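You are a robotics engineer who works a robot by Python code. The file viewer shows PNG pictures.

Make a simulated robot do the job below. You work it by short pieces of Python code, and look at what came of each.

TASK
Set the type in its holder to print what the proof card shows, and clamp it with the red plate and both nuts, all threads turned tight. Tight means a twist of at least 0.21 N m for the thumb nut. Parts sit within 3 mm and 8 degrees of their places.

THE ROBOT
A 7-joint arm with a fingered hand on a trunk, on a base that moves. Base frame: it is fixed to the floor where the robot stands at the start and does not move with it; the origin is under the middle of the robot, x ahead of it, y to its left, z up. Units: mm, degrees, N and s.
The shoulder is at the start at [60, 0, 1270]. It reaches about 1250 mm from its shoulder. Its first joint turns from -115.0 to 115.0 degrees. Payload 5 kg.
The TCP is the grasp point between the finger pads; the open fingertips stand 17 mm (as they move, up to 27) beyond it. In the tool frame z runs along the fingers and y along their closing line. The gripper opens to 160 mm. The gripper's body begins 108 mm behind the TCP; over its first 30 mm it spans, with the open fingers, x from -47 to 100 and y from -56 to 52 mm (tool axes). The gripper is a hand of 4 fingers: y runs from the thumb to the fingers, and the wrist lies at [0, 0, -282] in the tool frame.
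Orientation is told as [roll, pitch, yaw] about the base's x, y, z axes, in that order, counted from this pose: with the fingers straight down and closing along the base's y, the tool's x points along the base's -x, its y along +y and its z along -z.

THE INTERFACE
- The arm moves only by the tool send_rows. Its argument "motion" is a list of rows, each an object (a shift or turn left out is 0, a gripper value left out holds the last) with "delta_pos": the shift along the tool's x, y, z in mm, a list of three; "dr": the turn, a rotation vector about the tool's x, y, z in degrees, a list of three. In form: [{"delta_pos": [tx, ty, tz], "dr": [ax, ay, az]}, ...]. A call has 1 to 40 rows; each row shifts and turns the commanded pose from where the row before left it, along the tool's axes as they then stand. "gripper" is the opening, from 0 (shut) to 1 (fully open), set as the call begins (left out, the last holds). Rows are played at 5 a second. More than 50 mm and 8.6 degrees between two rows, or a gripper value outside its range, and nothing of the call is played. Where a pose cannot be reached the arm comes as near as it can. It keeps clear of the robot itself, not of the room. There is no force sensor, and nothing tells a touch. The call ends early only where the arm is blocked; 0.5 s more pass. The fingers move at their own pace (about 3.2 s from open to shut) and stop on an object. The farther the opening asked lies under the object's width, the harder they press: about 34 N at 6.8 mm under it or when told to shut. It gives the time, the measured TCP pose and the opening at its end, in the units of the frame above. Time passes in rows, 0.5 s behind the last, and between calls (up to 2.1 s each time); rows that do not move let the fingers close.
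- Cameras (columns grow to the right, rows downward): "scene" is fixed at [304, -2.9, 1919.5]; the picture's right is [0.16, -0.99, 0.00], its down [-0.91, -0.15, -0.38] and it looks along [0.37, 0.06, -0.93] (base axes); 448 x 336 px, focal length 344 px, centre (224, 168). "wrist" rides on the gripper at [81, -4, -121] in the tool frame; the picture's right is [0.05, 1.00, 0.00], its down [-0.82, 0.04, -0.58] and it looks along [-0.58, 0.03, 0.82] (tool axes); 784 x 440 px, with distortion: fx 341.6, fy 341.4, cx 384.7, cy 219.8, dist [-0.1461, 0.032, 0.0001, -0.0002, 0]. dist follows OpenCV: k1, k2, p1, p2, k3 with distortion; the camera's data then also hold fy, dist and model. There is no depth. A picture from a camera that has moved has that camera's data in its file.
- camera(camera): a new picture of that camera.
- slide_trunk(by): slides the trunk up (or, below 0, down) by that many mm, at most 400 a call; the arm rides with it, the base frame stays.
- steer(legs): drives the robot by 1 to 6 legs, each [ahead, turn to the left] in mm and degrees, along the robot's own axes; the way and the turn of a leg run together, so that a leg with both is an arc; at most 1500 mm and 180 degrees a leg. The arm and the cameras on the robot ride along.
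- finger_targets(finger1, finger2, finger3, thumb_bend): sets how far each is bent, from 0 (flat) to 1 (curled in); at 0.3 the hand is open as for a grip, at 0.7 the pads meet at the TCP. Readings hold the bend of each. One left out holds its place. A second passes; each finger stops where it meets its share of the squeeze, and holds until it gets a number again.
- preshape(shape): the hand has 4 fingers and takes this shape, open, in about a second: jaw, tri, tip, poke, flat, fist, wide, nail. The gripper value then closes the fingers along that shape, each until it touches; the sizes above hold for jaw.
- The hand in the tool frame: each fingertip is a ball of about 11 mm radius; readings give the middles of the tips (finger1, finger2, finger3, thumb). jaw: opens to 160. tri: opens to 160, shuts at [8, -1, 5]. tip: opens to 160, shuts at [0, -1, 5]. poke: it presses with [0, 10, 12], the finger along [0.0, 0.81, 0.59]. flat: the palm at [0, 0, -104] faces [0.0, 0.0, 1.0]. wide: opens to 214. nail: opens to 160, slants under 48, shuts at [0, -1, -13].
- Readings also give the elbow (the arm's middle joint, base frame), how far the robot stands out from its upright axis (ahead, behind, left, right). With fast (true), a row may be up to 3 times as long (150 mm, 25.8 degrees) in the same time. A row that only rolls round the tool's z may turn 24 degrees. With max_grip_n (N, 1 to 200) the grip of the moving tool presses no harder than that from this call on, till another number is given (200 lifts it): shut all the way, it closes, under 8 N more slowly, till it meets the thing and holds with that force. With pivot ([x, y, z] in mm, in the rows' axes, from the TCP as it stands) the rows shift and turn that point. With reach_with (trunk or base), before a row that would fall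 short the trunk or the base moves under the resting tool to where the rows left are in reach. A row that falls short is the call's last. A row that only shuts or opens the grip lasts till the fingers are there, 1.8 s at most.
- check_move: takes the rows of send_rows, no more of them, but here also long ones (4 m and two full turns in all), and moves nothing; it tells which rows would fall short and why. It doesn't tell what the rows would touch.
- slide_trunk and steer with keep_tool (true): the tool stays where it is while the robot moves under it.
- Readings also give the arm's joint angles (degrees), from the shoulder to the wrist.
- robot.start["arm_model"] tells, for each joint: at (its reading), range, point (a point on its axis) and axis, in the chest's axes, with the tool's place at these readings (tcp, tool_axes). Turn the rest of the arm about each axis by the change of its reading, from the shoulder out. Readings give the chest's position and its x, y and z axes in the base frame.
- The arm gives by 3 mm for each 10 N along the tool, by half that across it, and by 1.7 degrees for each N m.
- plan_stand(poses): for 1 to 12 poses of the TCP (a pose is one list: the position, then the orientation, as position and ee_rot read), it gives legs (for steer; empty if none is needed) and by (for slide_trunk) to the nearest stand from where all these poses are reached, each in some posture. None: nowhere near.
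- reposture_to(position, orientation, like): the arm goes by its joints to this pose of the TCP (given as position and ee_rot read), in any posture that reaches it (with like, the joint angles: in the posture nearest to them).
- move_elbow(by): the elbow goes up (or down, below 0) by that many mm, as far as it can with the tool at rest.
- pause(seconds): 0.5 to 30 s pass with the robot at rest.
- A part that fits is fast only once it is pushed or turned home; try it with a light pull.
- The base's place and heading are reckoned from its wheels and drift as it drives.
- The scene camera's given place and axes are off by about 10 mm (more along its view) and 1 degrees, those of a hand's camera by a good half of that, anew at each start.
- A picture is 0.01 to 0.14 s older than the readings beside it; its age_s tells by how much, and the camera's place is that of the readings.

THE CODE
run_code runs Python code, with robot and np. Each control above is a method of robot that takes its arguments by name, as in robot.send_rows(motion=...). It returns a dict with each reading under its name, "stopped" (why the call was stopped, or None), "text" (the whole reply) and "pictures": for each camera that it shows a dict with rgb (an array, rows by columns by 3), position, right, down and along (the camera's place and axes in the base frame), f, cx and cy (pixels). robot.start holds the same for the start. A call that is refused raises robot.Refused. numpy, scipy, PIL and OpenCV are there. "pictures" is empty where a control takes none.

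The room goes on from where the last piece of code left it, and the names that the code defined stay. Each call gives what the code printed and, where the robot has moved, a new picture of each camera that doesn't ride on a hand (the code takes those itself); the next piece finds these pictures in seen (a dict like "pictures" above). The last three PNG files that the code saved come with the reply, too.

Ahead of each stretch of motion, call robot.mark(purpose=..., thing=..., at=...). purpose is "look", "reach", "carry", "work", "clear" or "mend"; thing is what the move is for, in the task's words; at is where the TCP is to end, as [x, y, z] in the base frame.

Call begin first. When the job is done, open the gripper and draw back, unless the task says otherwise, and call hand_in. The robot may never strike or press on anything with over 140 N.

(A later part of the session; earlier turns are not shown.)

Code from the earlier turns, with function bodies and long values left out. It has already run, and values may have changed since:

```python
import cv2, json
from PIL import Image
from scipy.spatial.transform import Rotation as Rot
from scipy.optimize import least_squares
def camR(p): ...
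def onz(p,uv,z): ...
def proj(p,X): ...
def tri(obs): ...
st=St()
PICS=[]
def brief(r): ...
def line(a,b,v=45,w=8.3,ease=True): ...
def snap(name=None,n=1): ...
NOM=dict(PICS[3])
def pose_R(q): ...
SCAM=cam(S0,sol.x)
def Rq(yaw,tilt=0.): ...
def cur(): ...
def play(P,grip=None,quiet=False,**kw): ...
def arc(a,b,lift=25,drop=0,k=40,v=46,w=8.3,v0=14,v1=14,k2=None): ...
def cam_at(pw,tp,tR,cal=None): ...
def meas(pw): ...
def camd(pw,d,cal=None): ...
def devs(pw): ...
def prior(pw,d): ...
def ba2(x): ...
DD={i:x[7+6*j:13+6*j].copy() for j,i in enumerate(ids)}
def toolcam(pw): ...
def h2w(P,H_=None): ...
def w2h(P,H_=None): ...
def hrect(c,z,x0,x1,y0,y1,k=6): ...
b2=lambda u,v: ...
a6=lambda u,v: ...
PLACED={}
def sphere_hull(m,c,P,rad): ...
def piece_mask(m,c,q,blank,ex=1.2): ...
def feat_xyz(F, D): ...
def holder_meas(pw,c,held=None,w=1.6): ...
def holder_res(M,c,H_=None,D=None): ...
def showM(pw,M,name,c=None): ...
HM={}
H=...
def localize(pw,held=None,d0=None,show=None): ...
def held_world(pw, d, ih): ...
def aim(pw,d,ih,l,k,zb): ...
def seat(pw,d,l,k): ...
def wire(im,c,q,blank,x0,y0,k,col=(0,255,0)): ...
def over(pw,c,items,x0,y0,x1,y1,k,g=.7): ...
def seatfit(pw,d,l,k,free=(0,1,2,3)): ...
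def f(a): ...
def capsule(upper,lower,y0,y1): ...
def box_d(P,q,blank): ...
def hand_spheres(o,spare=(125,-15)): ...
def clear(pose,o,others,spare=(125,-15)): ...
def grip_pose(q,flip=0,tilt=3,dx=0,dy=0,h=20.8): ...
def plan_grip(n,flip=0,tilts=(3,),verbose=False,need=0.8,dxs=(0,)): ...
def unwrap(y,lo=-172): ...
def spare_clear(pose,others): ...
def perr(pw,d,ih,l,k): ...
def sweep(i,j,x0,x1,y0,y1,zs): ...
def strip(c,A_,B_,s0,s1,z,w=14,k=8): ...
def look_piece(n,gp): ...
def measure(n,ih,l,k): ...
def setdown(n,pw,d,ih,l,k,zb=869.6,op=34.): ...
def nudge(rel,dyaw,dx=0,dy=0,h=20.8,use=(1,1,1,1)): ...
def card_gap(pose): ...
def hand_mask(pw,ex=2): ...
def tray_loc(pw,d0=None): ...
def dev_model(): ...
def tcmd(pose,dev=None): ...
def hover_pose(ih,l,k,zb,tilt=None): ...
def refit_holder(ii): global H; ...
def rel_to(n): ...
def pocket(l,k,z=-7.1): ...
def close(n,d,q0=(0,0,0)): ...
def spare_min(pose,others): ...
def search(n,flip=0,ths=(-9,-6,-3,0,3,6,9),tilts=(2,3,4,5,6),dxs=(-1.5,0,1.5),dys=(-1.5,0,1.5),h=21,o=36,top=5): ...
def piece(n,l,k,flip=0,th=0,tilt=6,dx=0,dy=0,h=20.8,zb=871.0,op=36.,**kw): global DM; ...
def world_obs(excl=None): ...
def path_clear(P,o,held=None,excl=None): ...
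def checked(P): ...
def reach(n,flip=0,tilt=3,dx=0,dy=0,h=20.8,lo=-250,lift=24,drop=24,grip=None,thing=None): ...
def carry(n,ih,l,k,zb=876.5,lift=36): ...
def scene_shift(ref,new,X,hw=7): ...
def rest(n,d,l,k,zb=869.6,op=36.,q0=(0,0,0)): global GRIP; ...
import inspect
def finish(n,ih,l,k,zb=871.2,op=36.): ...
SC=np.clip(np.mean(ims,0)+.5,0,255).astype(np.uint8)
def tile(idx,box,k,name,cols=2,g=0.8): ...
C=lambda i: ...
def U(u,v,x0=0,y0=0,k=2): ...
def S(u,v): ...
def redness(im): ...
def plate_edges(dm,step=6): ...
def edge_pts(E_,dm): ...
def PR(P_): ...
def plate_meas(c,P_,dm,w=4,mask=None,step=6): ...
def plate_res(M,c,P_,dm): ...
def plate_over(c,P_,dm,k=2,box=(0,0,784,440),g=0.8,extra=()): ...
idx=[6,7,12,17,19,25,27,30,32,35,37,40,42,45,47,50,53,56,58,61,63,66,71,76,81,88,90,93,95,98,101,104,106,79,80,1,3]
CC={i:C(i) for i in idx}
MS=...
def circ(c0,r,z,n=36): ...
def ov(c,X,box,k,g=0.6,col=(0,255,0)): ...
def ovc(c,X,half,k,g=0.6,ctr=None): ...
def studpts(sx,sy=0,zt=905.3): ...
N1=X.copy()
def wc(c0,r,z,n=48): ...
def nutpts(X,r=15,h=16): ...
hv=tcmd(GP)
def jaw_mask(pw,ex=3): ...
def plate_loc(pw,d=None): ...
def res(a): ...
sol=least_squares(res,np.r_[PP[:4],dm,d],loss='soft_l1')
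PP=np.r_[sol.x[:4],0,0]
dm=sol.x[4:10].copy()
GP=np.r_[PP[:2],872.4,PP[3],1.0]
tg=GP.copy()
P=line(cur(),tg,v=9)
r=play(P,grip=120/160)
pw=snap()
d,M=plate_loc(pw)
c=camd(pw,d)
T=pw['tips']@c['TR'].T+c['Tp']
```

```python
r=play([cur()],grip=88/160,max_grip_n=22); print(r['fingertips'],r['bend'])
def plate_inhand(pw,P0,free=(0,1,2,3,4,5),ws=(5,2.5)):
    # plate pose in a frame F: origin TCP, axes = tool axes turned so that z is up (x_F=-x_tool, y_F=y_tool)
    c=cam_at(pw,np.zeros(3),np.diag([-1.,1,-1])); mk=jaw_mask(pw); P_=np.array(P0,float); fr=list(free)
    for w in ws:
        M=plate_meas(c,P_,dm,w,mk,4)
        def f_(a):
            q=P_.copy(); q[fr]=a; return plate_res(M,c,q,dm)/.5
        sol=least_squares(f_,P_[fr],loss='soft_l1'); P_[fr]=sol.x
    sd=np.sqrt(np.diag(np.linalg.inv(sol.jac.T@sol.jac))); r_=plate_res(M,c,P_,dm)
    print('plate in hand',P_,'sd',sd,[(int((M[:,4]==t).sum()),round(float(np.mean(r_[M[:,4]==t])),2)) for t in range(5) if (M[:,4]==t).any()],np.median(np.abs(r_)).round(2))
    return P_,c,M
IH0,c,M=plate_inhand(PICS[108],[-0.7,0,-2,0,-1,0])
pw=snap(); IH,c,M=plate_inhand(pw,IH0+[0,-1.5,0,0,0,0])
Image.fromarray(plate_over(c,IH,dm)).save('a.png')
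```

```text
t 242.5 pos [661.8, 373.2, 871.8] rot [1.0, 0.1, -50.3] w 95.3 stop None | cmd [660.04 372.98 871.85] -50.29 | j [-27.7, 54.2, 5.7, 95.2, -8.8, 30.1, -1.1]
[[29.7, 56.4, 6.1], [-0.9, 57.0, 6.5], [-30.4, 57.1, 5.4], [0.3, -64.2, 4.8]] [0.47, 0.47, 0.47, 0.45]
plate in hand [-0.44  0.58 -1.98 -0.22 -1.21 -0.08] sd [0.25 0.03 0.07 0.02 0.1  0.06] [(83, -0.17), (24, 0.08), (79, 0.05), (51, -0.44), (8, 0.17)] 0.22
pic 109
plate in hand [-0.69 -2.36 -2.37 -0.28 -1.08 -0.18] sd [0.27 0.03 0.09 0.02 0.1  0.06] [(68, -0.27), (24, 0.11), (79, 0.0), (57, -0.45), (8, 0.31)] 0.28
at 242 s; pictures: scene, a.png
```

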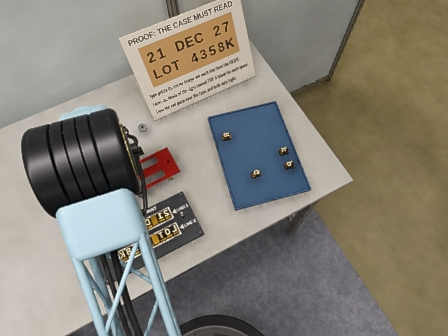

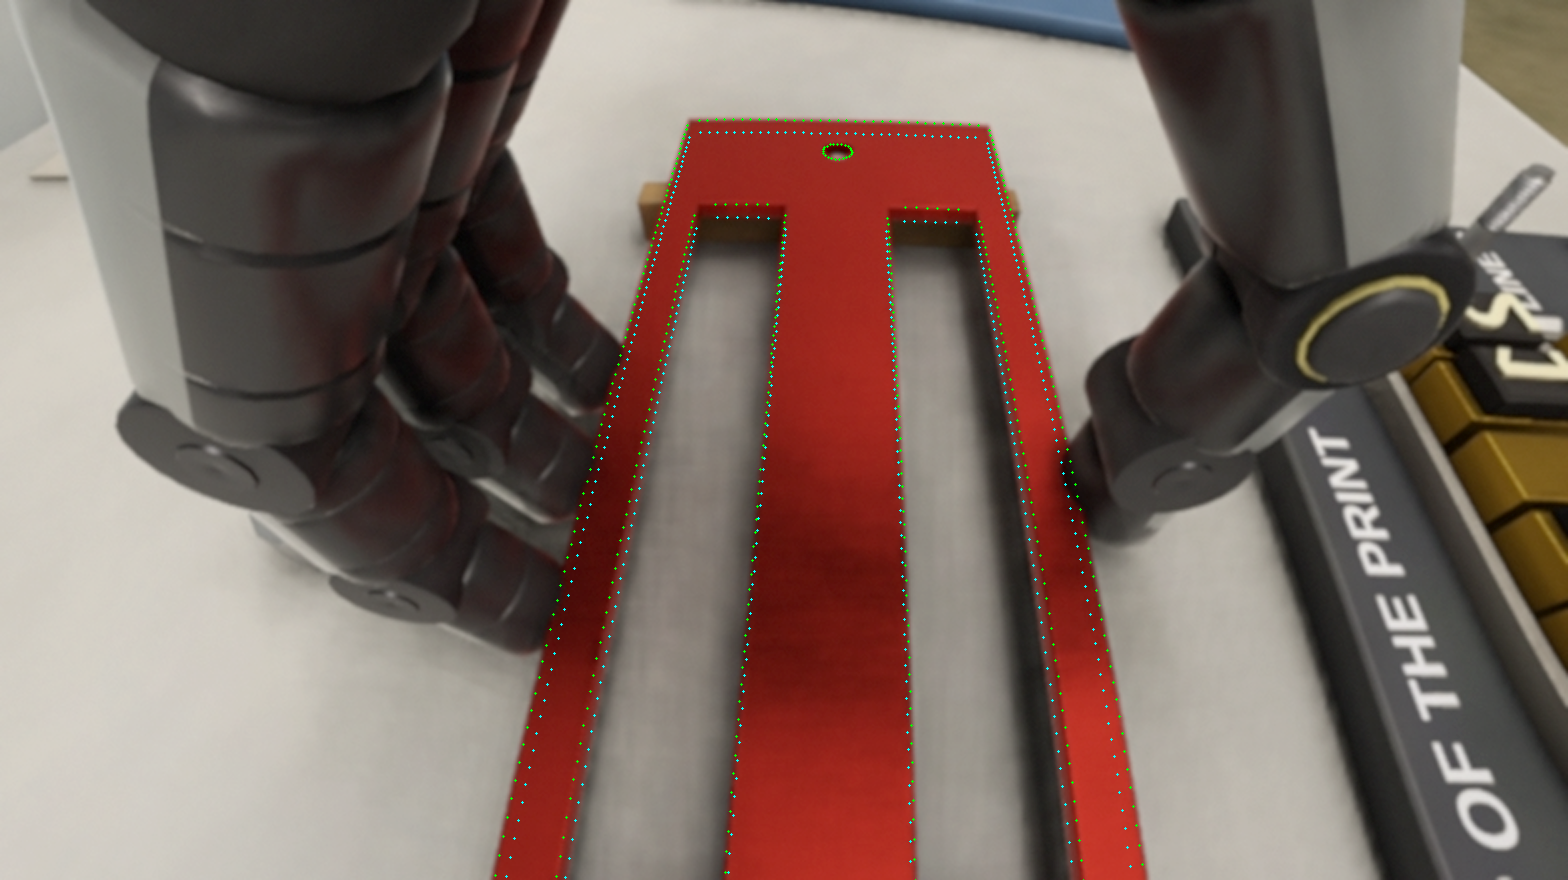

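```python
FL=np.diag([-1.,1,-1])
SC0=h2w([-0.2,0,0])[0]
def tool_for_plate(IH,ztop,tilt=1.0):
    yaw=H[3]-IH[3]; RF=Rq(yaw,tilt)@FL; p=np.r_[SC0[:2],ztop]-RF@IH[:3]; return np.r_[p,yaw,tilt]
tg=tcmd(tool_for_plate(IH,917.5)); print(tg)
P=arc(cur(),tg,lift=22,drop=0,k=50,k2=26,v=38,v0=7,v1=10)
for a in P: print(np.round(w2h(a[:3])[0,:2],1),round(a[2]-7.3,1))
checked(P)
robot.mark(purpose='carry',thing='red plate',at=[float(tg[0]),float(tg[1]),888.5])
r=play(P); print(r['fingertips'])
pw=snap(n=2); IH,c,M=plate_inhand(pw,IH)
Image.fromarray(plate_over(c,IH,dm)).save('a.png')
```

```text
[485.88 284.55 919.25 -51.71   1.  ]
[ 38.5 192.6] 875.0
[ 38. 190.] 896.2
[ 32.9 164.1] 914.7
[ 26.1 129.2] 923.9
[19.  93.4] 928.0
[12.  57.5] 928.4
[ 6.2 27.9] 925.5
[2.4 8.2] 920.0
[0.9 0.9] 912.0
t 244.7 pos [487.3, 286.2, 919.7] rot [0.9, 0.0, -51.8] w 94.9 stop None | cmd [485.88 284.55 919.25] -51.71 | j [-30.6, 38.4, 3.6, 126.0, -8.7, 14.9, 3.7]
[[30.6, 56.7, 7.0], [-0.9, 57.0, 6.5], [-30.4, 57.1, 5.4], [0.3, -64.2, 4.8]]
pic 110
plate in hand [-0.38 -2.69 -2.   -0.3  -0.85  0.11] sd [0.34 0.03 0.07 0.02 0.11 0.06] [(78, -0.03), (24, 0.2), (48, -0.03), (49, -0.02), (6, 1.37)] 0.28
at 245 s; pictures: scene, a.png
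```

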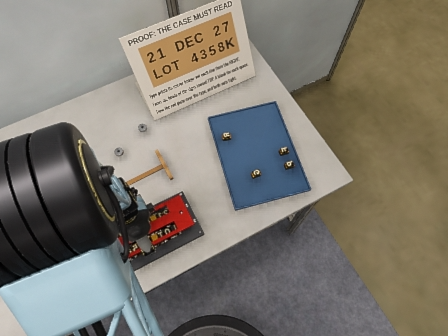

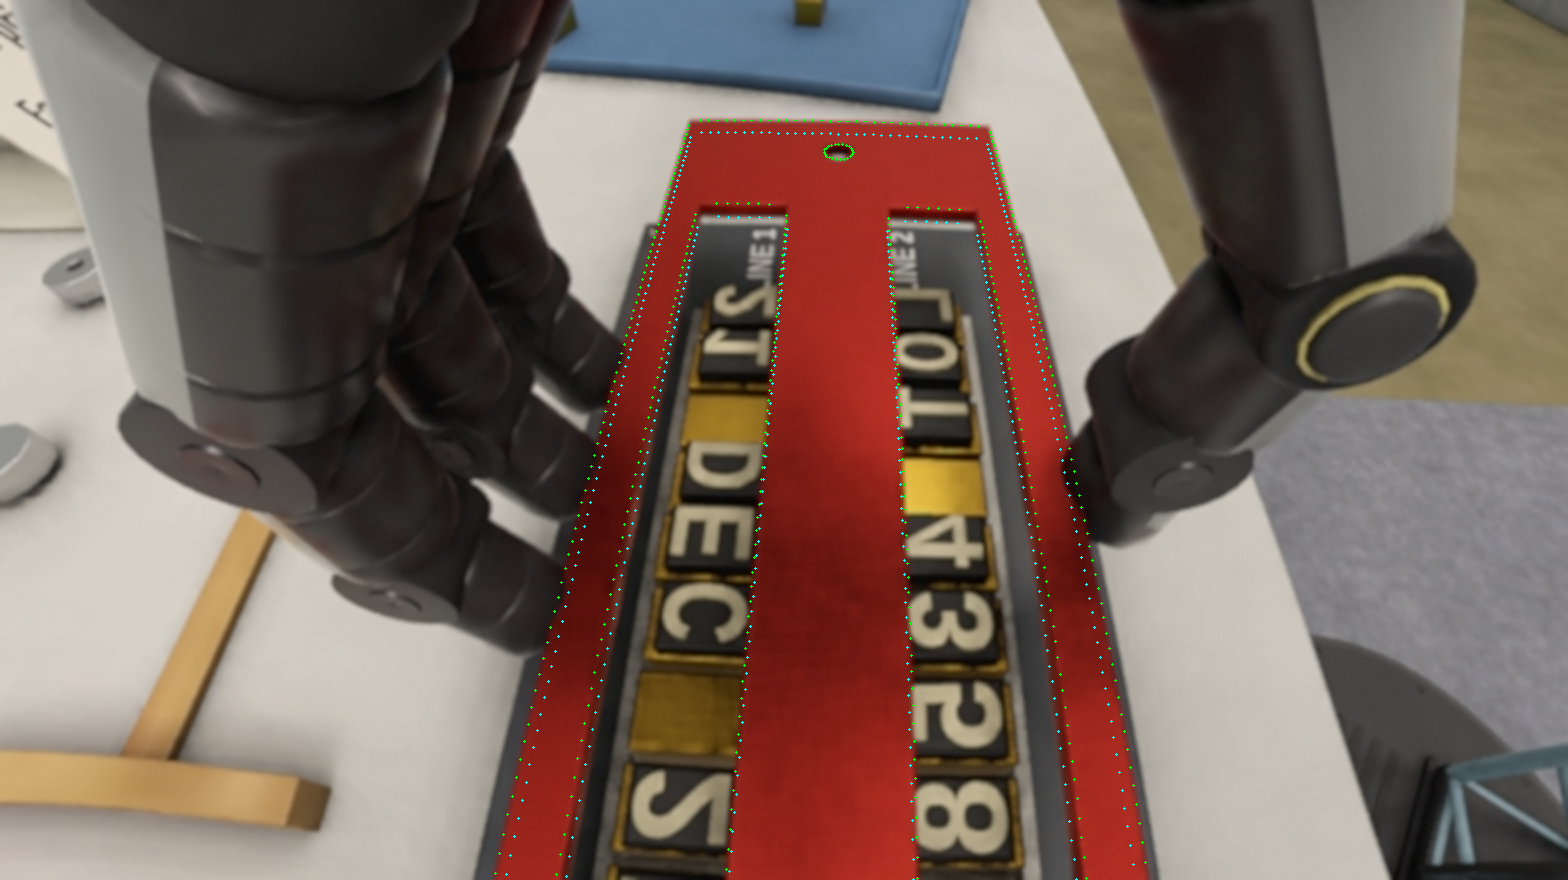

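```python
FIRST={}
for i,p in enumerate(PICS[:107]):
    if i in DD and i in HM and p.get('w',0)>32:
        for key in p.get('placed',{}):
            if key not in FIRST: FIRST[key]=i
print(FIRST)
def gpatch(c,key,zg,k=6,dx=0,dy=0,hx=9,hy=12.5):
    q=w2h(pocket(*key)[:3])[0]
    Yg,Xg=np.meshgrid(np.arange(hy,-hy,-1/k),np.arange(-hx,hx,1/k),indexing='ij')
    uv=proj(c,h2w(np.c_[Xg.ravel()+q[0]+dx,Yg.ravel()+q[1]+dy,np.full(Xg.size,zg-H[2])])).reshape(*Xg.shape,2).astype(np.float32)
    im=cv2.remap(c['rgb'],uv[...,0],uv[...,1],cv2.INTER_CUBIC)
    return im,uv
def whiteness(im): return im.astype(np.float32)[...,2]
def match(ref,c,key,zg,mask_fn=None,R=3,k=6):
    big,uv=gpatch(c,key,zg,k,hx=9+R,hy=12.5+R); B=whiteness(big); ok=(uv[...,0]>1)&(uv[...,0]<782)&(uv[...,1]>1)&(uv[...,1]<438)
    if mask_fn is not None: ok&=~(mask_fn[np.clip(uv[...,1],0,439).round().astype(int),np.clip(uv[...,0],0,783).round().astype(int)]>0)
    Tm=whiteness(ref); h_,w_=Tm.shape; n=2*R*k+1; sc=np.full((n,n),-1.)
    inner=np.zeros_like(Tm,bool); inner[6:-6,5:-5]=True
    if ok[R*k:R*k+h_,R*k:R*k+w_].mean()<0.5: return None
    def s_(a,b):
        m=ok[a:a+h_,b:b+w_]&inner; x_=B[a:a+h_,b:b+w_][m]; y_=Tm[m]; x_=x_-x_.mean(); y_=y_-y_.mean(); return (x_*y_).sum()/np.sqrt((x_*x_).sum()*(y_*y_).sum()+1e-6)
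    for a in range(0,n,2):
        for b in range(0,n,2): sc[a,b]=s_(a,b)
    a,b=np.unravel_index(sc.argmax(),sc.shape)
    for a2 in range(max(0,a-2),min(n,a+3)):
        for b2 in range(max(0,b-2),min(n,b+3)): sc[a2,b2]=s_(a2,b2)
    a,b=np.unravel_index(sc.argmax(),sc.shape)
    if a in(0,n-1) or b in(0,n-1): return None
    da=0.5*(sc[a-1,b]-sc[a+1,b])/(sc[a-1,b]-2*sc[a,b]+sc[a+1,b]); db=0.5*(sc[a,b-1]-sc[a,b+1])/(sc[a,b-1]-2*sc[a,b]+sc[a,b+1])
    return (b+db-R*k)/k,-(a+da-R*k)/k,sc[a,b]
keys=[k_ for k_,n in PLACED.items() if n[0]!='b']
for zg in(888.0,889.5,891):
    REF={k_:gpatch(C(FIRST[k_]),k_,zg)[0] for k_ in keys}
    out={k_:match(REF[k_],C(106),k_,zg,hand_mask(PICS[106])) for k_ in keys}
    print(zg,{k_:np.round(v,2).tolist() for k_,v in out.items() if v})
Image.fromarray(np.hstack([REF[k_] for k_ in keys])).save('a.png')
```

```text
{(1, 1): 9, (1, 2): 19, (1, 3): 32, (1, 4): 32, (1, 5): 37, (1, 6): 42, (1, 7): 47, (1, 8): 53, (1, 9): 58, (2, 1): 63, (2, 2): 68, (2, 3): 73, (2, 4): 78, (2, 5): 83, (2, 6): 90, (2, 7): 95, (2, 8): 101, (2, 9): 106}
888.0 {(1, 1): [1.02, 0.86, 0.9], (1, 2): [0.98, 0.73, 0.93], (1, 4): [0.75, 0.67, 0.96], (1, 5): [0.62, 0.64, 0.97], (1, 6): [0.49, 0.7, 0.98], (2, 1): [0.86, -0.11, 0.97], (2, 2): [1.09, 0.03, 0.94], (2, 3): [1.0, 0.06, 0.96], (2, 5): [0.89, -0.04, 0.97], (2, 6): [0.61, 0.02, 0.99], (2, 7): [0.6, -0.05, 0.99], (2, 8): [0.34, -0.03, 0.99], (2, 9): [-0.0, -0.0, 1.0]}
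889.5 {(1, 1): [-1.07, 0.05, 0.81], (1, 2): [-0.77, 0.04, 0.93], (1, 4): [-0.54, 0.03, 0.96], (1, 5): [-0.32, 0.01, 0.97], (1, 6): [-0.23, 0.06, 0.98], (2, 1): [-1.28, 0.01, 0.95], (2, 2): [-0.64, 0.06, 0.93], (2, 3): [-0.49, 0.09, 0.95], (2, 5): [-0.13, 0.01, 0.97], (2, 6): [-0.14, 0.03, 0.98], (2, 7): [0.11, 0.02, 0.99], (2, 8): [0.1, 0.06, 0.99], (2, 9): [0.0, -0.0, 1.0]}
891 {(1, 2): [-2.51, -0.66, 0.93], (1, 4): [-1.84, -0.62, 0.96], (1, 5): [-1.24, -0.62, 0.97], (1, 6): [-0.96, -0.6, 0.98], (2, 2): [-2.34, 0.08, 0.94], (2, 3): [-1.99, 0.11, 0.96], (2, 5): [-1.14, 0.06, 0.97], (2, 6): [-0.9, 0.04, 0.98], (2, 7): [-0.38, 0.09, 0.99], (2, 8): [-0.15, 0.14, 0.99], (2, 9): [0.0, -0.0, 1.0]}
at 245 s; pictures: a.png
```

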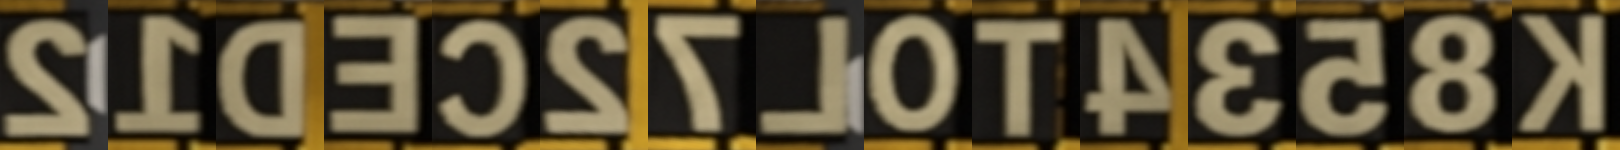

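```python
ZG=889.0
REF={k_:gpatch(C(FIRST[k_]),k_,ZG)[0] for k_ in keys}
def red_mask(pw,ex=2):
    im=pw['rgb'].astype(np.float32); m=((im[...,0]>1.7*im[...,1])&(im[...,0]-im[...,1]>25)).astype(np.uint8)
    m=cv2.morphologyEx(m,cv2.MORPH_OPEN,np.ones((3,3),np.uint8))
    return cv2.dilate(m,np.ones((2*ex+1,2*ex+1),np.uint8))
def glyph_obs(pw,d,mk,R=3,th=0.85):
    c=camd(pw,d); obs=[]
    for k_ in keys:
        q=pocket(*k_)[:3].copy(); q[2]=ZG; cc=(q-c['position'])@camR(c)
        if cc[2]<30 or np.hypot(cc[0],cc[1])>1.5*cc[2]: continue
        v=match(REF[k_],c,k_,ZG,mk,R)
        if v and v[2]>th: obs.append(np.r_[q,proj(c,q+pose_R(H)@[v[0],v[1],0])[0],v[2],k_])
    return np.array(obs).reshape(-1,8)
def glyph_loc(pw,mk,d=None,sig=.35):
    d=np.array(devs(pw)[0]*.5+devs(pw)[1]*.5) if d is None else d
    for R in(3,2):
        O=glyph_obs(pw,d,mk,R)
        if len(O)<2: print('few glyphs',len(O)); return d,O
        sol=least_squares(lambda a:np.r_[(proj(camd(pw,a),O[:,:3])-O[:,3:5]).ravel()/sig,prior(pw,a)],d,loss='soft_l1'); d=sol.x
    sd=np.sqrt(np.diag(np.linalg.inv(sol.jac.T@sol.jac)))
    print('glyph loc',d,'sd',sd,'n',len(O),'rms px',(proj(camd(pw,d),O[:,:3])-O[:,3:5]).std(0),'read',devs(pw)[0][:3],'cam',devs(pw)[1][:3])
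    return d,O
STUD=np.array([[-125.4,-0.08],[125.0,0.05]])
def plate_world(pw,d,IH):
    c=camd(pw,d); RF=c['TR']@FL; p=c['Tp']+RF@IH[:3]; R_=RF@PR(IH)
    holes=w2h(np.array([[-125.,0,-dm[2]],[125,0,-dm[2]]])@R_.T+p); e=Rot.from_matrix(R_).as_euler('xyz',degrees=True)
    print('hole err L',holes[0,:2]-STUD[0],'R',holes[1,:2]-STUD[1],'underside z',holes[:,2]+H[2],'roll,pitch,yaw err',e-[0,0,H[3]])
    return p,e,holes
mk=(red_mask(pw)|jaw_mask(pw)); d,O=glyph_loc(pw,mk); DD[110]=d; print(np.round(O[:,5:],2).tolist())
p_,e_,holes=plate_world(pw,d,IH)
c=camd(pw,d); Image.fromarray(np.vstack([hrect(c,ZG-H[2],-100,100,-45,45,7)])).save('a.png')
```

```text
glyph loc [ 0.72  1.54  0.38 -0.29 -0.05 -0.17] sd [0.1  0.1  0.19 0.1  0.12 0.06] n 12 rms px [0.2  0.18] read [1.42 1.65 0.45] cam [1.86 2.4  0.31]
[[0.96, 1.0, 2.0], [0.97, 1.0, 4.0], [0.97, 1.0, 5.0], [0.98, 1.0, 6.0], [0.92, 1.0, 8.0], [0.97, 2.0, 1.0], [0.96, 2.0, 2.0], [0.97, 2.0, 3.0], [0.98, 2.0, 5.0], [0.99, 2.0, 6.0], [0.97, 2.0, 7.0], [0.97, 2.0, 8.0]]
hole err L [0.2  0.23] R [-0.2  -0.73] underside z [912.42 913.02] roll,pitch,yaw err [ 0.02 -0.14 -0.19]
at 245 s; pictures: a.png
```

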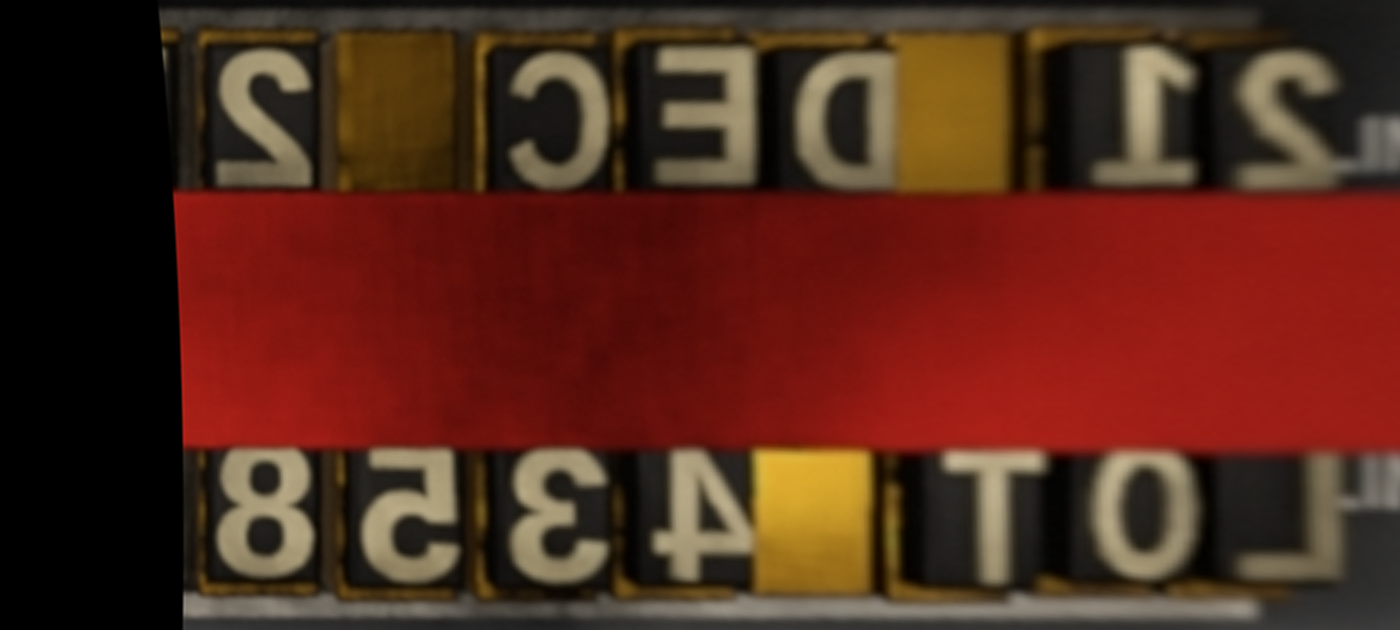

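```python
def plate_aim(p_,e_,holes,zu,gain=1.0):
    a=cur(); err=(holes[:,:2]-STUD).mean(0); a[:3]-=pose_R(H)@np.r_[gain*err,0]; a[3]-=gain*(e_[2]-H[3]); a[2]+=zu-(holes[:,2].mean()+H[2]); return a
def plate_check(n=1):
    global IH,p_,e_,holes,pw,d
    pw=snap(n=n); IH,c,M=plate_inhand(pw,IH); d,O=glyph_loc(pw,red_mask(pw)|jaw_mask(pw)); DD[len(PICS)-1]=d
    p_,e_,holes=plate_world(pw,d,IH); Image.fromarray(pw['rgb'][::-1,::-1]).resize((1568,880),Image.BICUBIC).save('a.png')
tg=plate_aim(p_,e_,holes,901.5); a1=tg.copy(); a1[2]+=7
play([a1]+line(a1,tg,v=2.4,ease=False))
plate_check()
```

```text
t 245.9 pos [487.1, 286.4, 908.2] rot [0.8, 0.0, -51.8] w 94.9 stop None | cmd [486.07 284.7  908.03] -51.52 | j [-31.0, 39.8, 3.3, 125.8, -8.7, 13.8, 3.8]
pic 111
plate in hand [-1.07 -2.67 -1.88 -0.26 -0.86  0.03] sd [0.33 0.03 0.07 0.02 0.1  0.06] [(74, 0.06), (24, 0.21), (60, -0.18), (49, 0.0), (7, 0.73)] 0.3
glyph loc [ 0.29  1.7  -0.11 -0.29 -0.01 -0.32] sd [0.09 0.11 0.2  0.12 0.16 0.06] n 12 rms px [0.27 0.26] read [1.03 1.7  0.17] cam [0.17 1.53 0.54]
hole err L [-0.88  0.07] R [-1.28 -0.54] underside z [900.69 901.55] roll,pitch,yaw err [-0.03 -0.2  -0.11]
at 246 s; pictures: scene, a.png
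```

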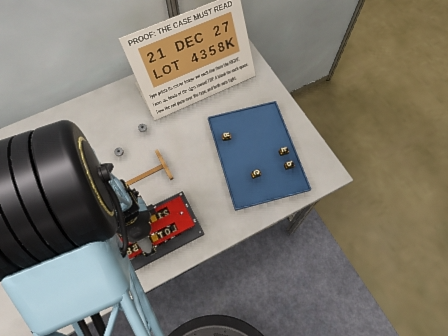

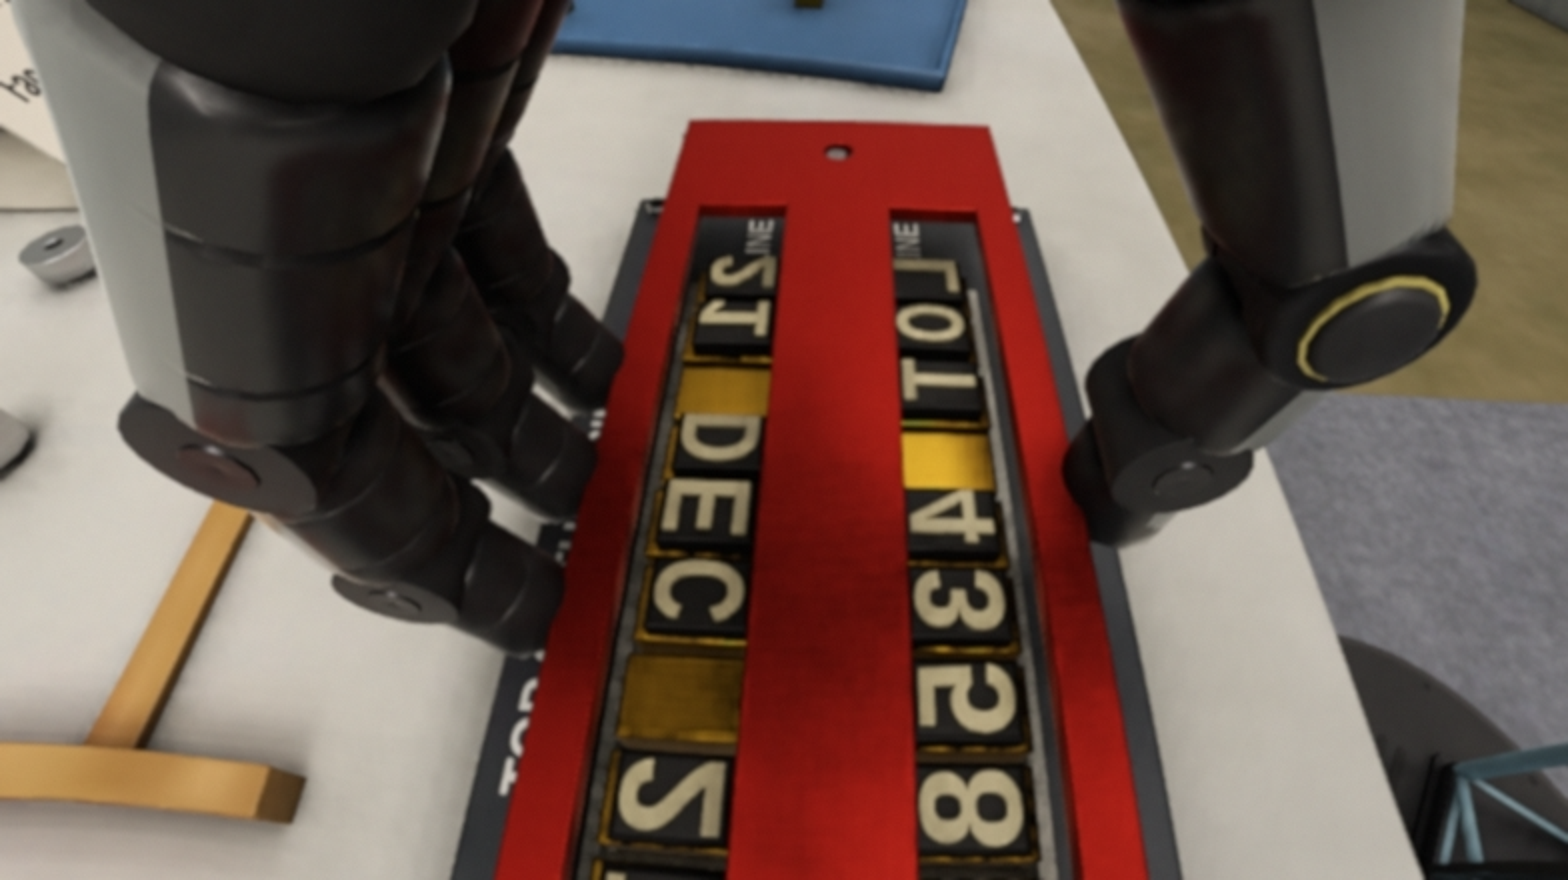

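```python
tg=plate_aim(p_,e_,holes,881.2,0.5)
play(line(cur(),tg,v=4,ease=True))
plate_check()
```

```text
t 247.4 pos [486.9, 285.9, 888.9] rot [0.8, 0.0, -51.8] w 94.9 stop None | cmd [486.5  284.35 888.11] -51.47 | j [-31.4, 42.1, 2.8, 125.3, -8.9, 11.9, 4.0]
pic 112
plate in hand [-2.09 -2.71 -1.03 -0.25 -0.72  0.21] sd [0.39 0.04 0.13 0.03 0.13 0.1 ] [(74, 0.47), (22, 0.01), (38, -0.15), (53, 1.26)] 0.49
glyph loc [-0.21  1.68  0.08 -0.24 -0.03 -0.39] sd [0.07 0.09 0.17 0.11 0.14 0.06] n 13 rms px [0.25 0.2 ] read [0.4  1.55 0.79] cam [0.23 3.32 0.89]
hole err L [-1.67 -0.24] R [-2.07 -0.88] underside z [882.25 882.22] roll,pitch,yaw err [ 0.15  0.01 -0.12]
at 247 s; pictures: scene, a.png
```

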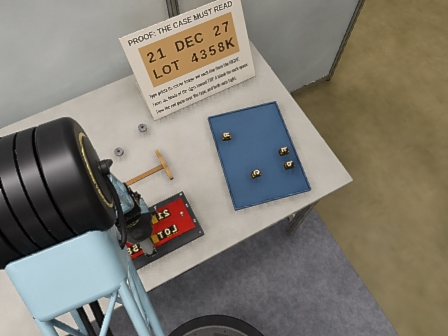

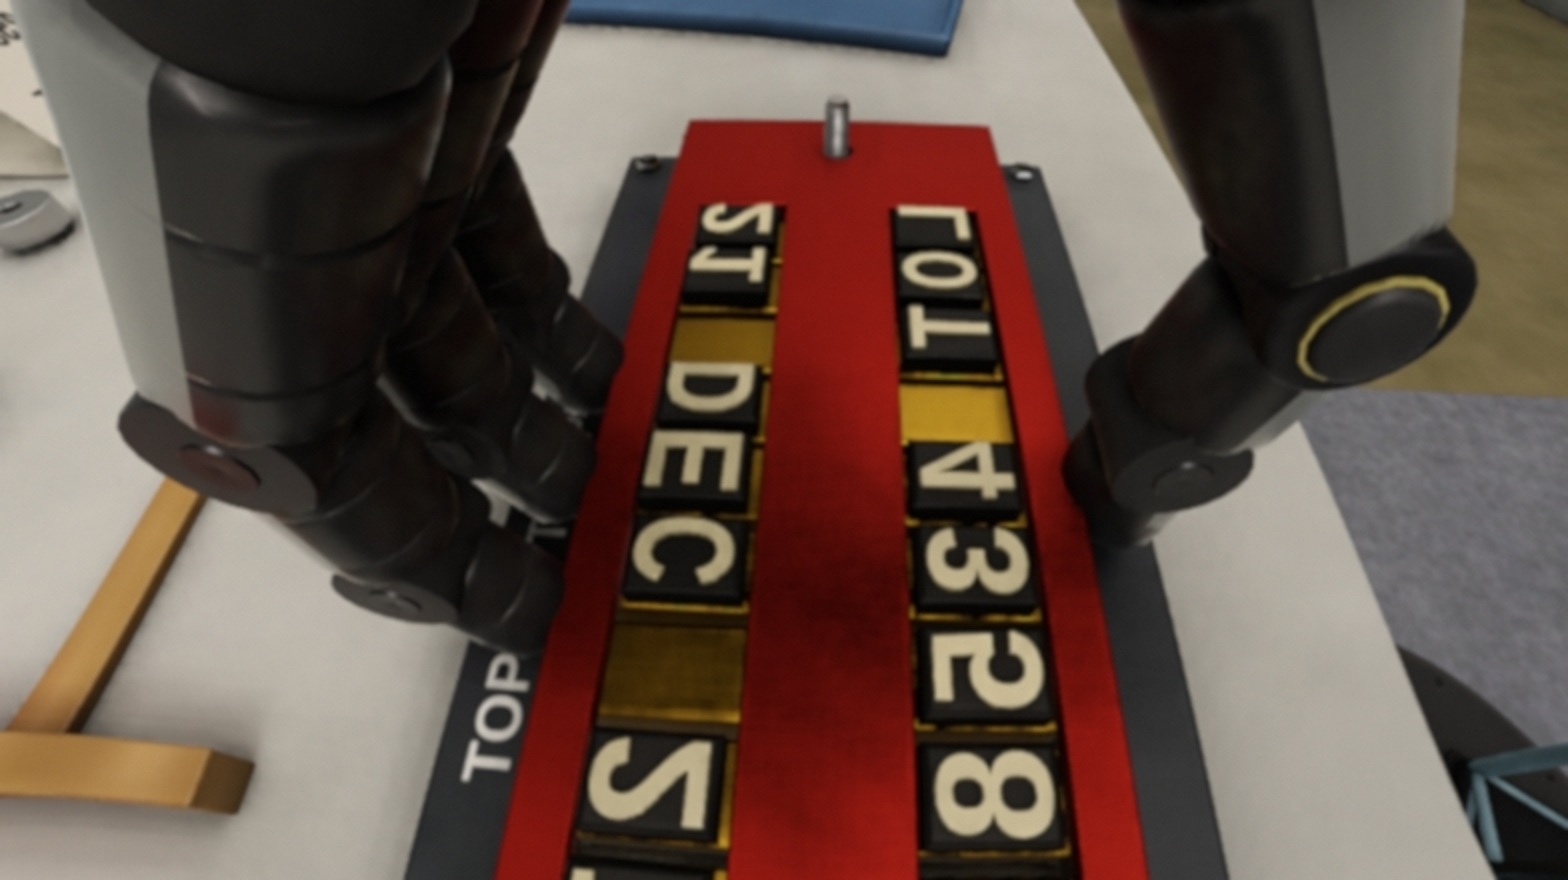

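```python
print(robot.start['arm_model'])
robot.mark(purpose='clear',thing='red plate',at=[float(v) for v in st.p+[0,0,26]])
play([cur()],grip=118/160)
pw=snap(n=2); d,O=glyph_loc(pw,red_mask(pw)|jaw_mask(pw)); DD[len(PICS)-1]=d
Image.fromarray(pw['rgb'][::-1,::-1]).resize((1568,880),Image.BICUBIC).save('a.png')
hv=tcmd(np.r_[N1[:2],906,30.,0]); P=arc(cur(),hv,lift=27,drop=0,k=30,k2=24,v0=12,v1=14); print(np.round(P,1)); checked(P)
```

```text
{'at': [43.41, 19.4, 19.13, 110.56, -7.94, 51.3, -110.31], 'range': [[-112.0, 112.0], [-18.0, 155.0], [-147.0, 147.0], [2.0, 147.0], [-164.0, 164.0], [-115.0, 115.0], [-172.0, 172.0]], 'point': [[59.9, 0.0, -99.9], [59.9, 0.0, 0.1], [96.1, -34.1, 141.3], [218.0, -130.0, 457.4], [349.0, -184.8, 398.6], [578.5, -269.5, 202.8], [578.5, -269.5, 132.8]], 'axis': [[0.0001, 0.0, -1.0], [0.6872, 0.7265, 0.0], [0.2412, -0.2282, 0.9433], [0.4247, 0.8988, 0.1088], [0.7323, -0.2703, -0.6251], [0.3471, 0.9378, 0.001], [0.0006, 0.0009, -1.0]], 'slides': [False, False, False, False, False, False, False], 'tcp': [578.6, -269.3, -79.0], 'tool_axes': [[-1.0, -0.0001, -0.0006], [-0.0001, 1.0, 0.0009], [0.0006, 0.0009, -1.0]]}
t 249.0 pos [487.1, 286.3, 889.3] rot [0.8, 0.0, -51.8] w 118.2 stop None | cmd [486.5  284.35 888.11] -51.47 | j [-31.4, 42.1, 2.8, 125.3, -8.9, 12.0, 4.0]
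pic 113
glyph loc [-0.04  2.02  0.53 -0.23 -0.03 -0.39] sd [0.06 0.09 0.16 0.11 0.14 0.06] n 13 rms px [0.23 0.2 ] read [0.6  1.95 1.19] cam [0.44 3.66 1.38]
[[486.5 284.4 902.2 -51.5   1. ]
 [490.5 286.9 920.9 -47.9   1. ]
 [511.7 300.7 927.5 -39.8   0.9]
 [538.9 318.3 930.4 -31.6   0.8]
 [568.7 337.6 931.3 -23.5   0.7]
 [599.7 357.7 930.9 -15.4   0.6]
 [631.1 378.1 929.3  -7.2   0.5]
 [662.2 398.2 926.8   0.9   0.4]
 [692.2 417.7 923.1   9.    0.3]
 [719.4 435.3 918.2  17.    0.2]
 [739.  448.  912.5  23.8   0.1]
 [748.6 454.2 904.6  30.    0. ]]
at 249 s; pictures: scene, a.png
```

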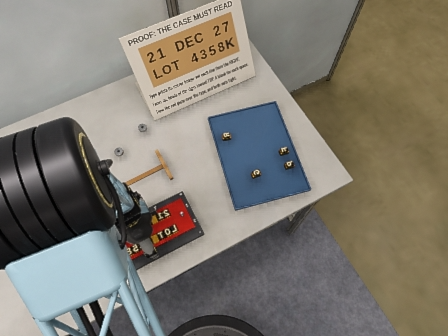

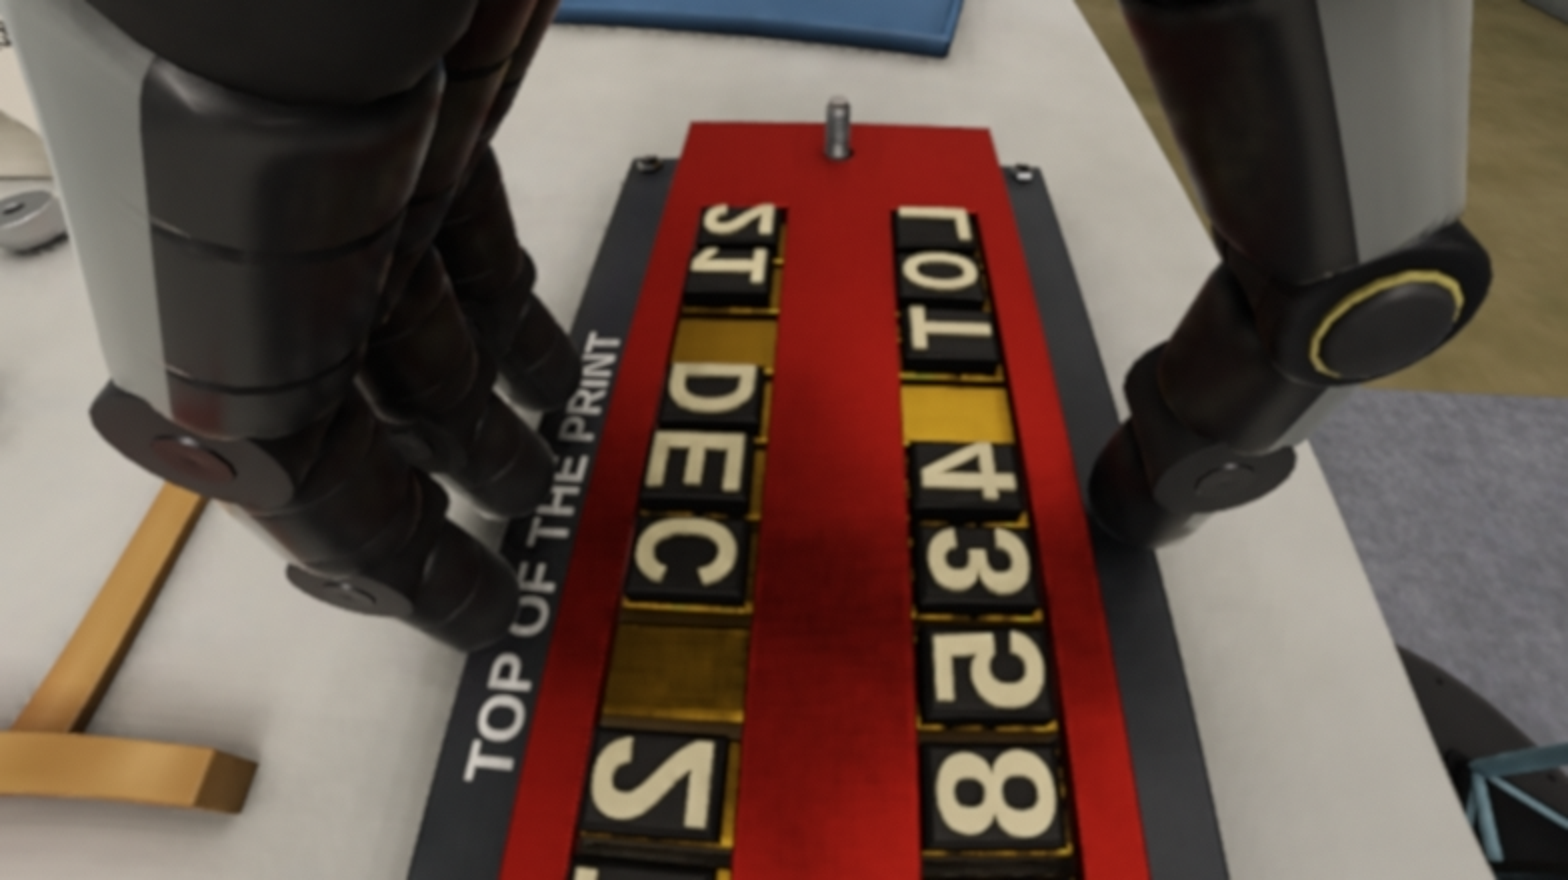

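```python
robot.mark(purpose='reach',thing='thumb nut',at=[float(N1[0]),float(N1[1]),869.0])
play(P)
r=robot.preshape(shape='tip'); st.last=r; brief(r); print(r['fingertips'])
pw=snap('a.png',n=3)
d=np.array(devs(pw)[0]*.5+devs(pw)[1]*.5); print(d)
Image.fromarray(ovc(camd(pw,d),nutpts(N1,15,12),55,10,1.0)).save('b.png')
```

```text
t 251.9 pos [749.6, 453.7, 904.5] rot [-0.3, 0.3, 30.1] w 118.4 stop None | cmd [748.59 454.22 904.62] 30.0 | j [-18.7, 64.7, 26.8, 71.2, -31.6, 51.6, -68.2]
t 252.8 pos [749.6, 453.8, 904.3] rot [-0.2, 0.1, 30.0] w 159.4 stop None | cmd [748.59 454.22 904.62] 30.0 | j [-18.7, 64.7, 26.7, 71.3, -31.6, 51.4, -68.0]
[[30.5, 122.6, -13.3], [-0.2, 89.4, 5.8], [-30.2, 122.8, -14.1], [-0.1, -92.4, 4.7]]
pic 114
[ 1.09  0.37  0.25 -0.26  0.01  0.02]
at 253 s; pictures: scene, a.png, b.png
```

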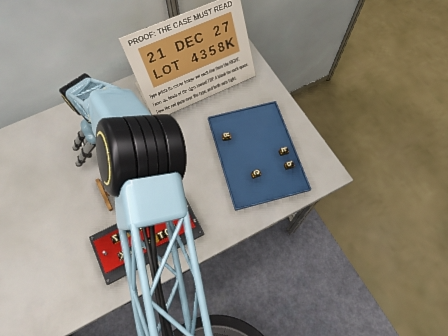

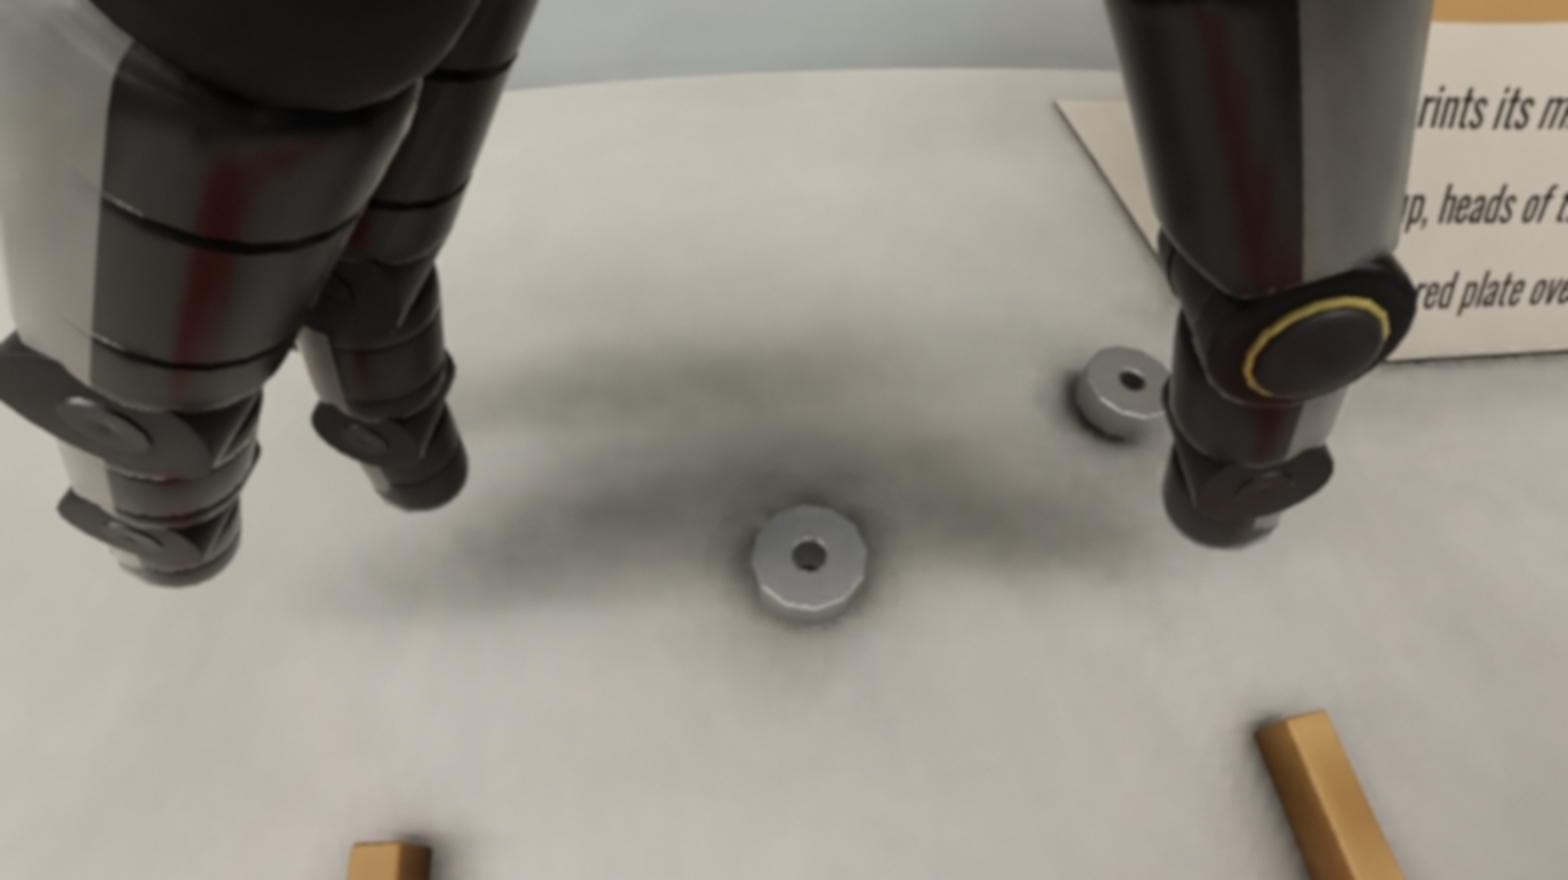

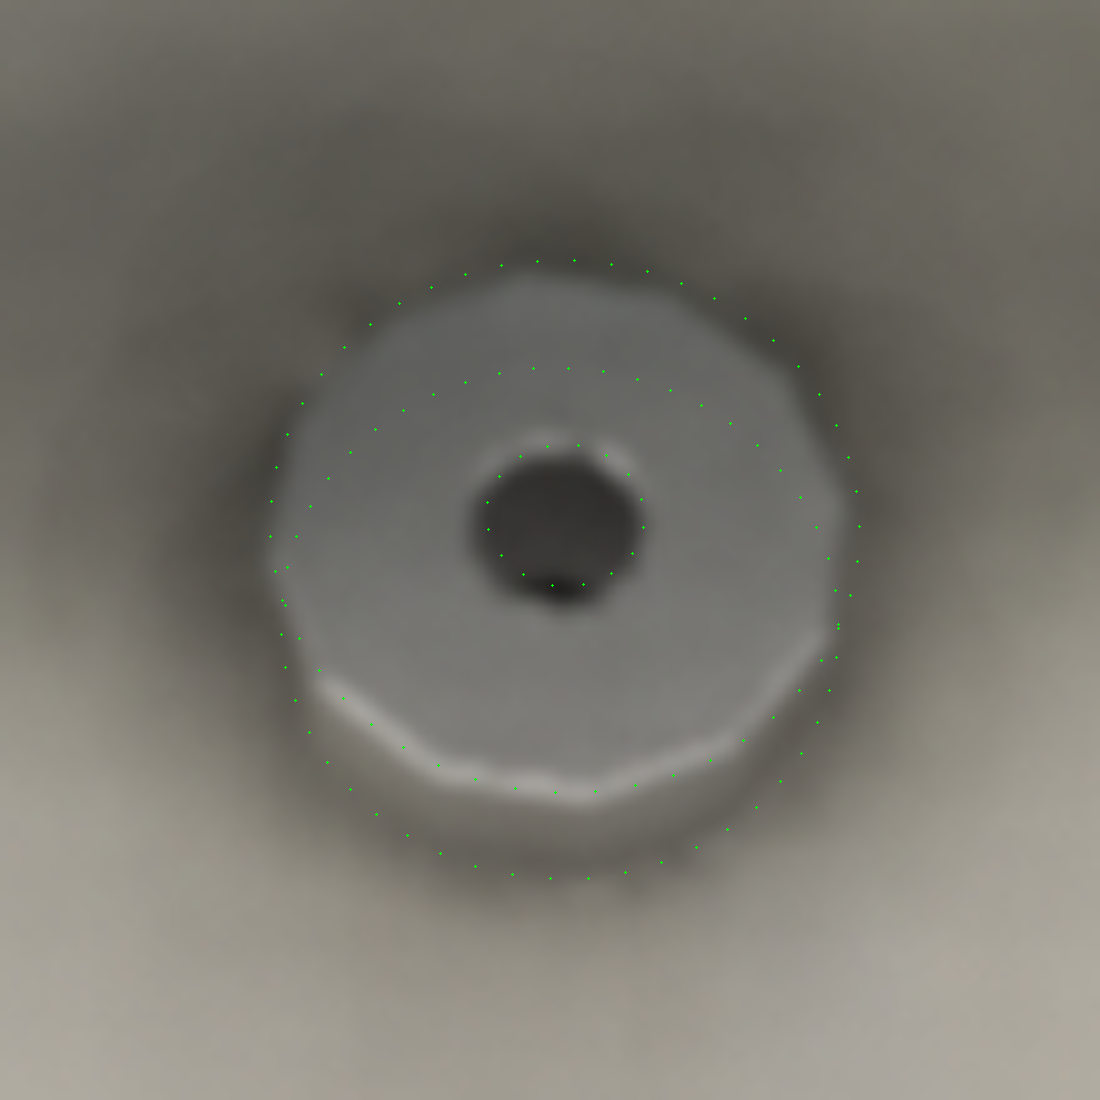

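```python
c=camd(pw,d); X_=nutpts(N1,15,12); u,v=proj(c,X_.mean(0))[0]; x0=int(783-u-55); y0=int(439-v-55)
V=np.array([(525,272),(668,292),(783,378),(845,505),(828,640),(735,745),(590,800),(440,775),(322,685),(272,550),(305,415),(397,320)])
W_=onz(c,[U(a,b,x0,y0,10) for a,b in V],866.0); cen=W_.mean(0); an=np.degrees(np.arctan2(*(W_-cen)[:,[1,0]].T))
print(cen,np.linalg.norm(W_-cen,axis=1),an%30); print('hole',onz(c,U(558,522,x0,y0,10),866))
X,e=tri([(C(30),U(48,300,0,225,10)),(C(35),U(313,302,0,195,10)),(C(56),U(327,293,5,130,10)),(c,U(558,522,x0,y0,10))]); print(X,e)
N2,e=tri([(c,U(1132,380)),(C(110),U(77,265)),(C(111),U(53,245)),(C(113),U(12,208))]); print('nut2',N2,e,w2h(N2))
print('card',w2h(onz(c,[U(1390,360),U(1568,350),U(1055,101)],851)))
for nm,uv in dict(bl=(152,121),br=(257,89),tl=(118,39),tr=(240,0)).items(): print(nm,w2h(onz(SCAM,uv,851)))
print('stand',w2h(onz(c,[U(1256,729),U(1325,710),U(352,843),U(430,845)],865)))
Image.fromarray(cv2.resize(pw['rgb'][::-1,::-1][160:240,520:600],None,fx=10,fy=10,interpolation=cv2.INTER_CUBIC)).save('a.png')
Image.fromarray(cv2.resize(SC[0:140,100:280],None,fx=7,fy=7,interpolation=cv2.INTER_CUBIC)).save('b.png')
```

```text
[748.14 455.11 866.  ] [15.   14.93 14.56 14.67 14.77 14.61 14.8  14.72 14.71 14.61 14.54 14.63] [8.88 9.17 8.45 7.13 7.24 8.05 7.71 8.68 9.06 8.08 6.87 7.69]
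hole [[748.3  455.28 866.  ]]
[748.22 455.09 866.34] [0.1, 0.2, 0.2, 0.1]
nut2 [854.03 400.05 865.88] [0.4, 1.0, 0.4, 0.5] [[136.61 362.08  -5.62]]
card [[263.2  376.25 -20.5 ]
 [357.92 375.97 -20.5 ]
 [187.34 567.11 -20.5 ]]
bl [[177.84 377.73 -20.5 ]]
br [[579.63 313.41 -20.5 ]]
tl [[211.95 798.17 -20.5 ]]
tr [[749.73 743.57 -20.5 ]]
stand [[128.64 255.48  -6.5 ]
 [149.23 256.61  -6.5 ]
 [-78.09 251.    -6.5 ]
 [-60.01 250.37  -6.5 ]]
at 253 s; pictures: a.png, b.png
```

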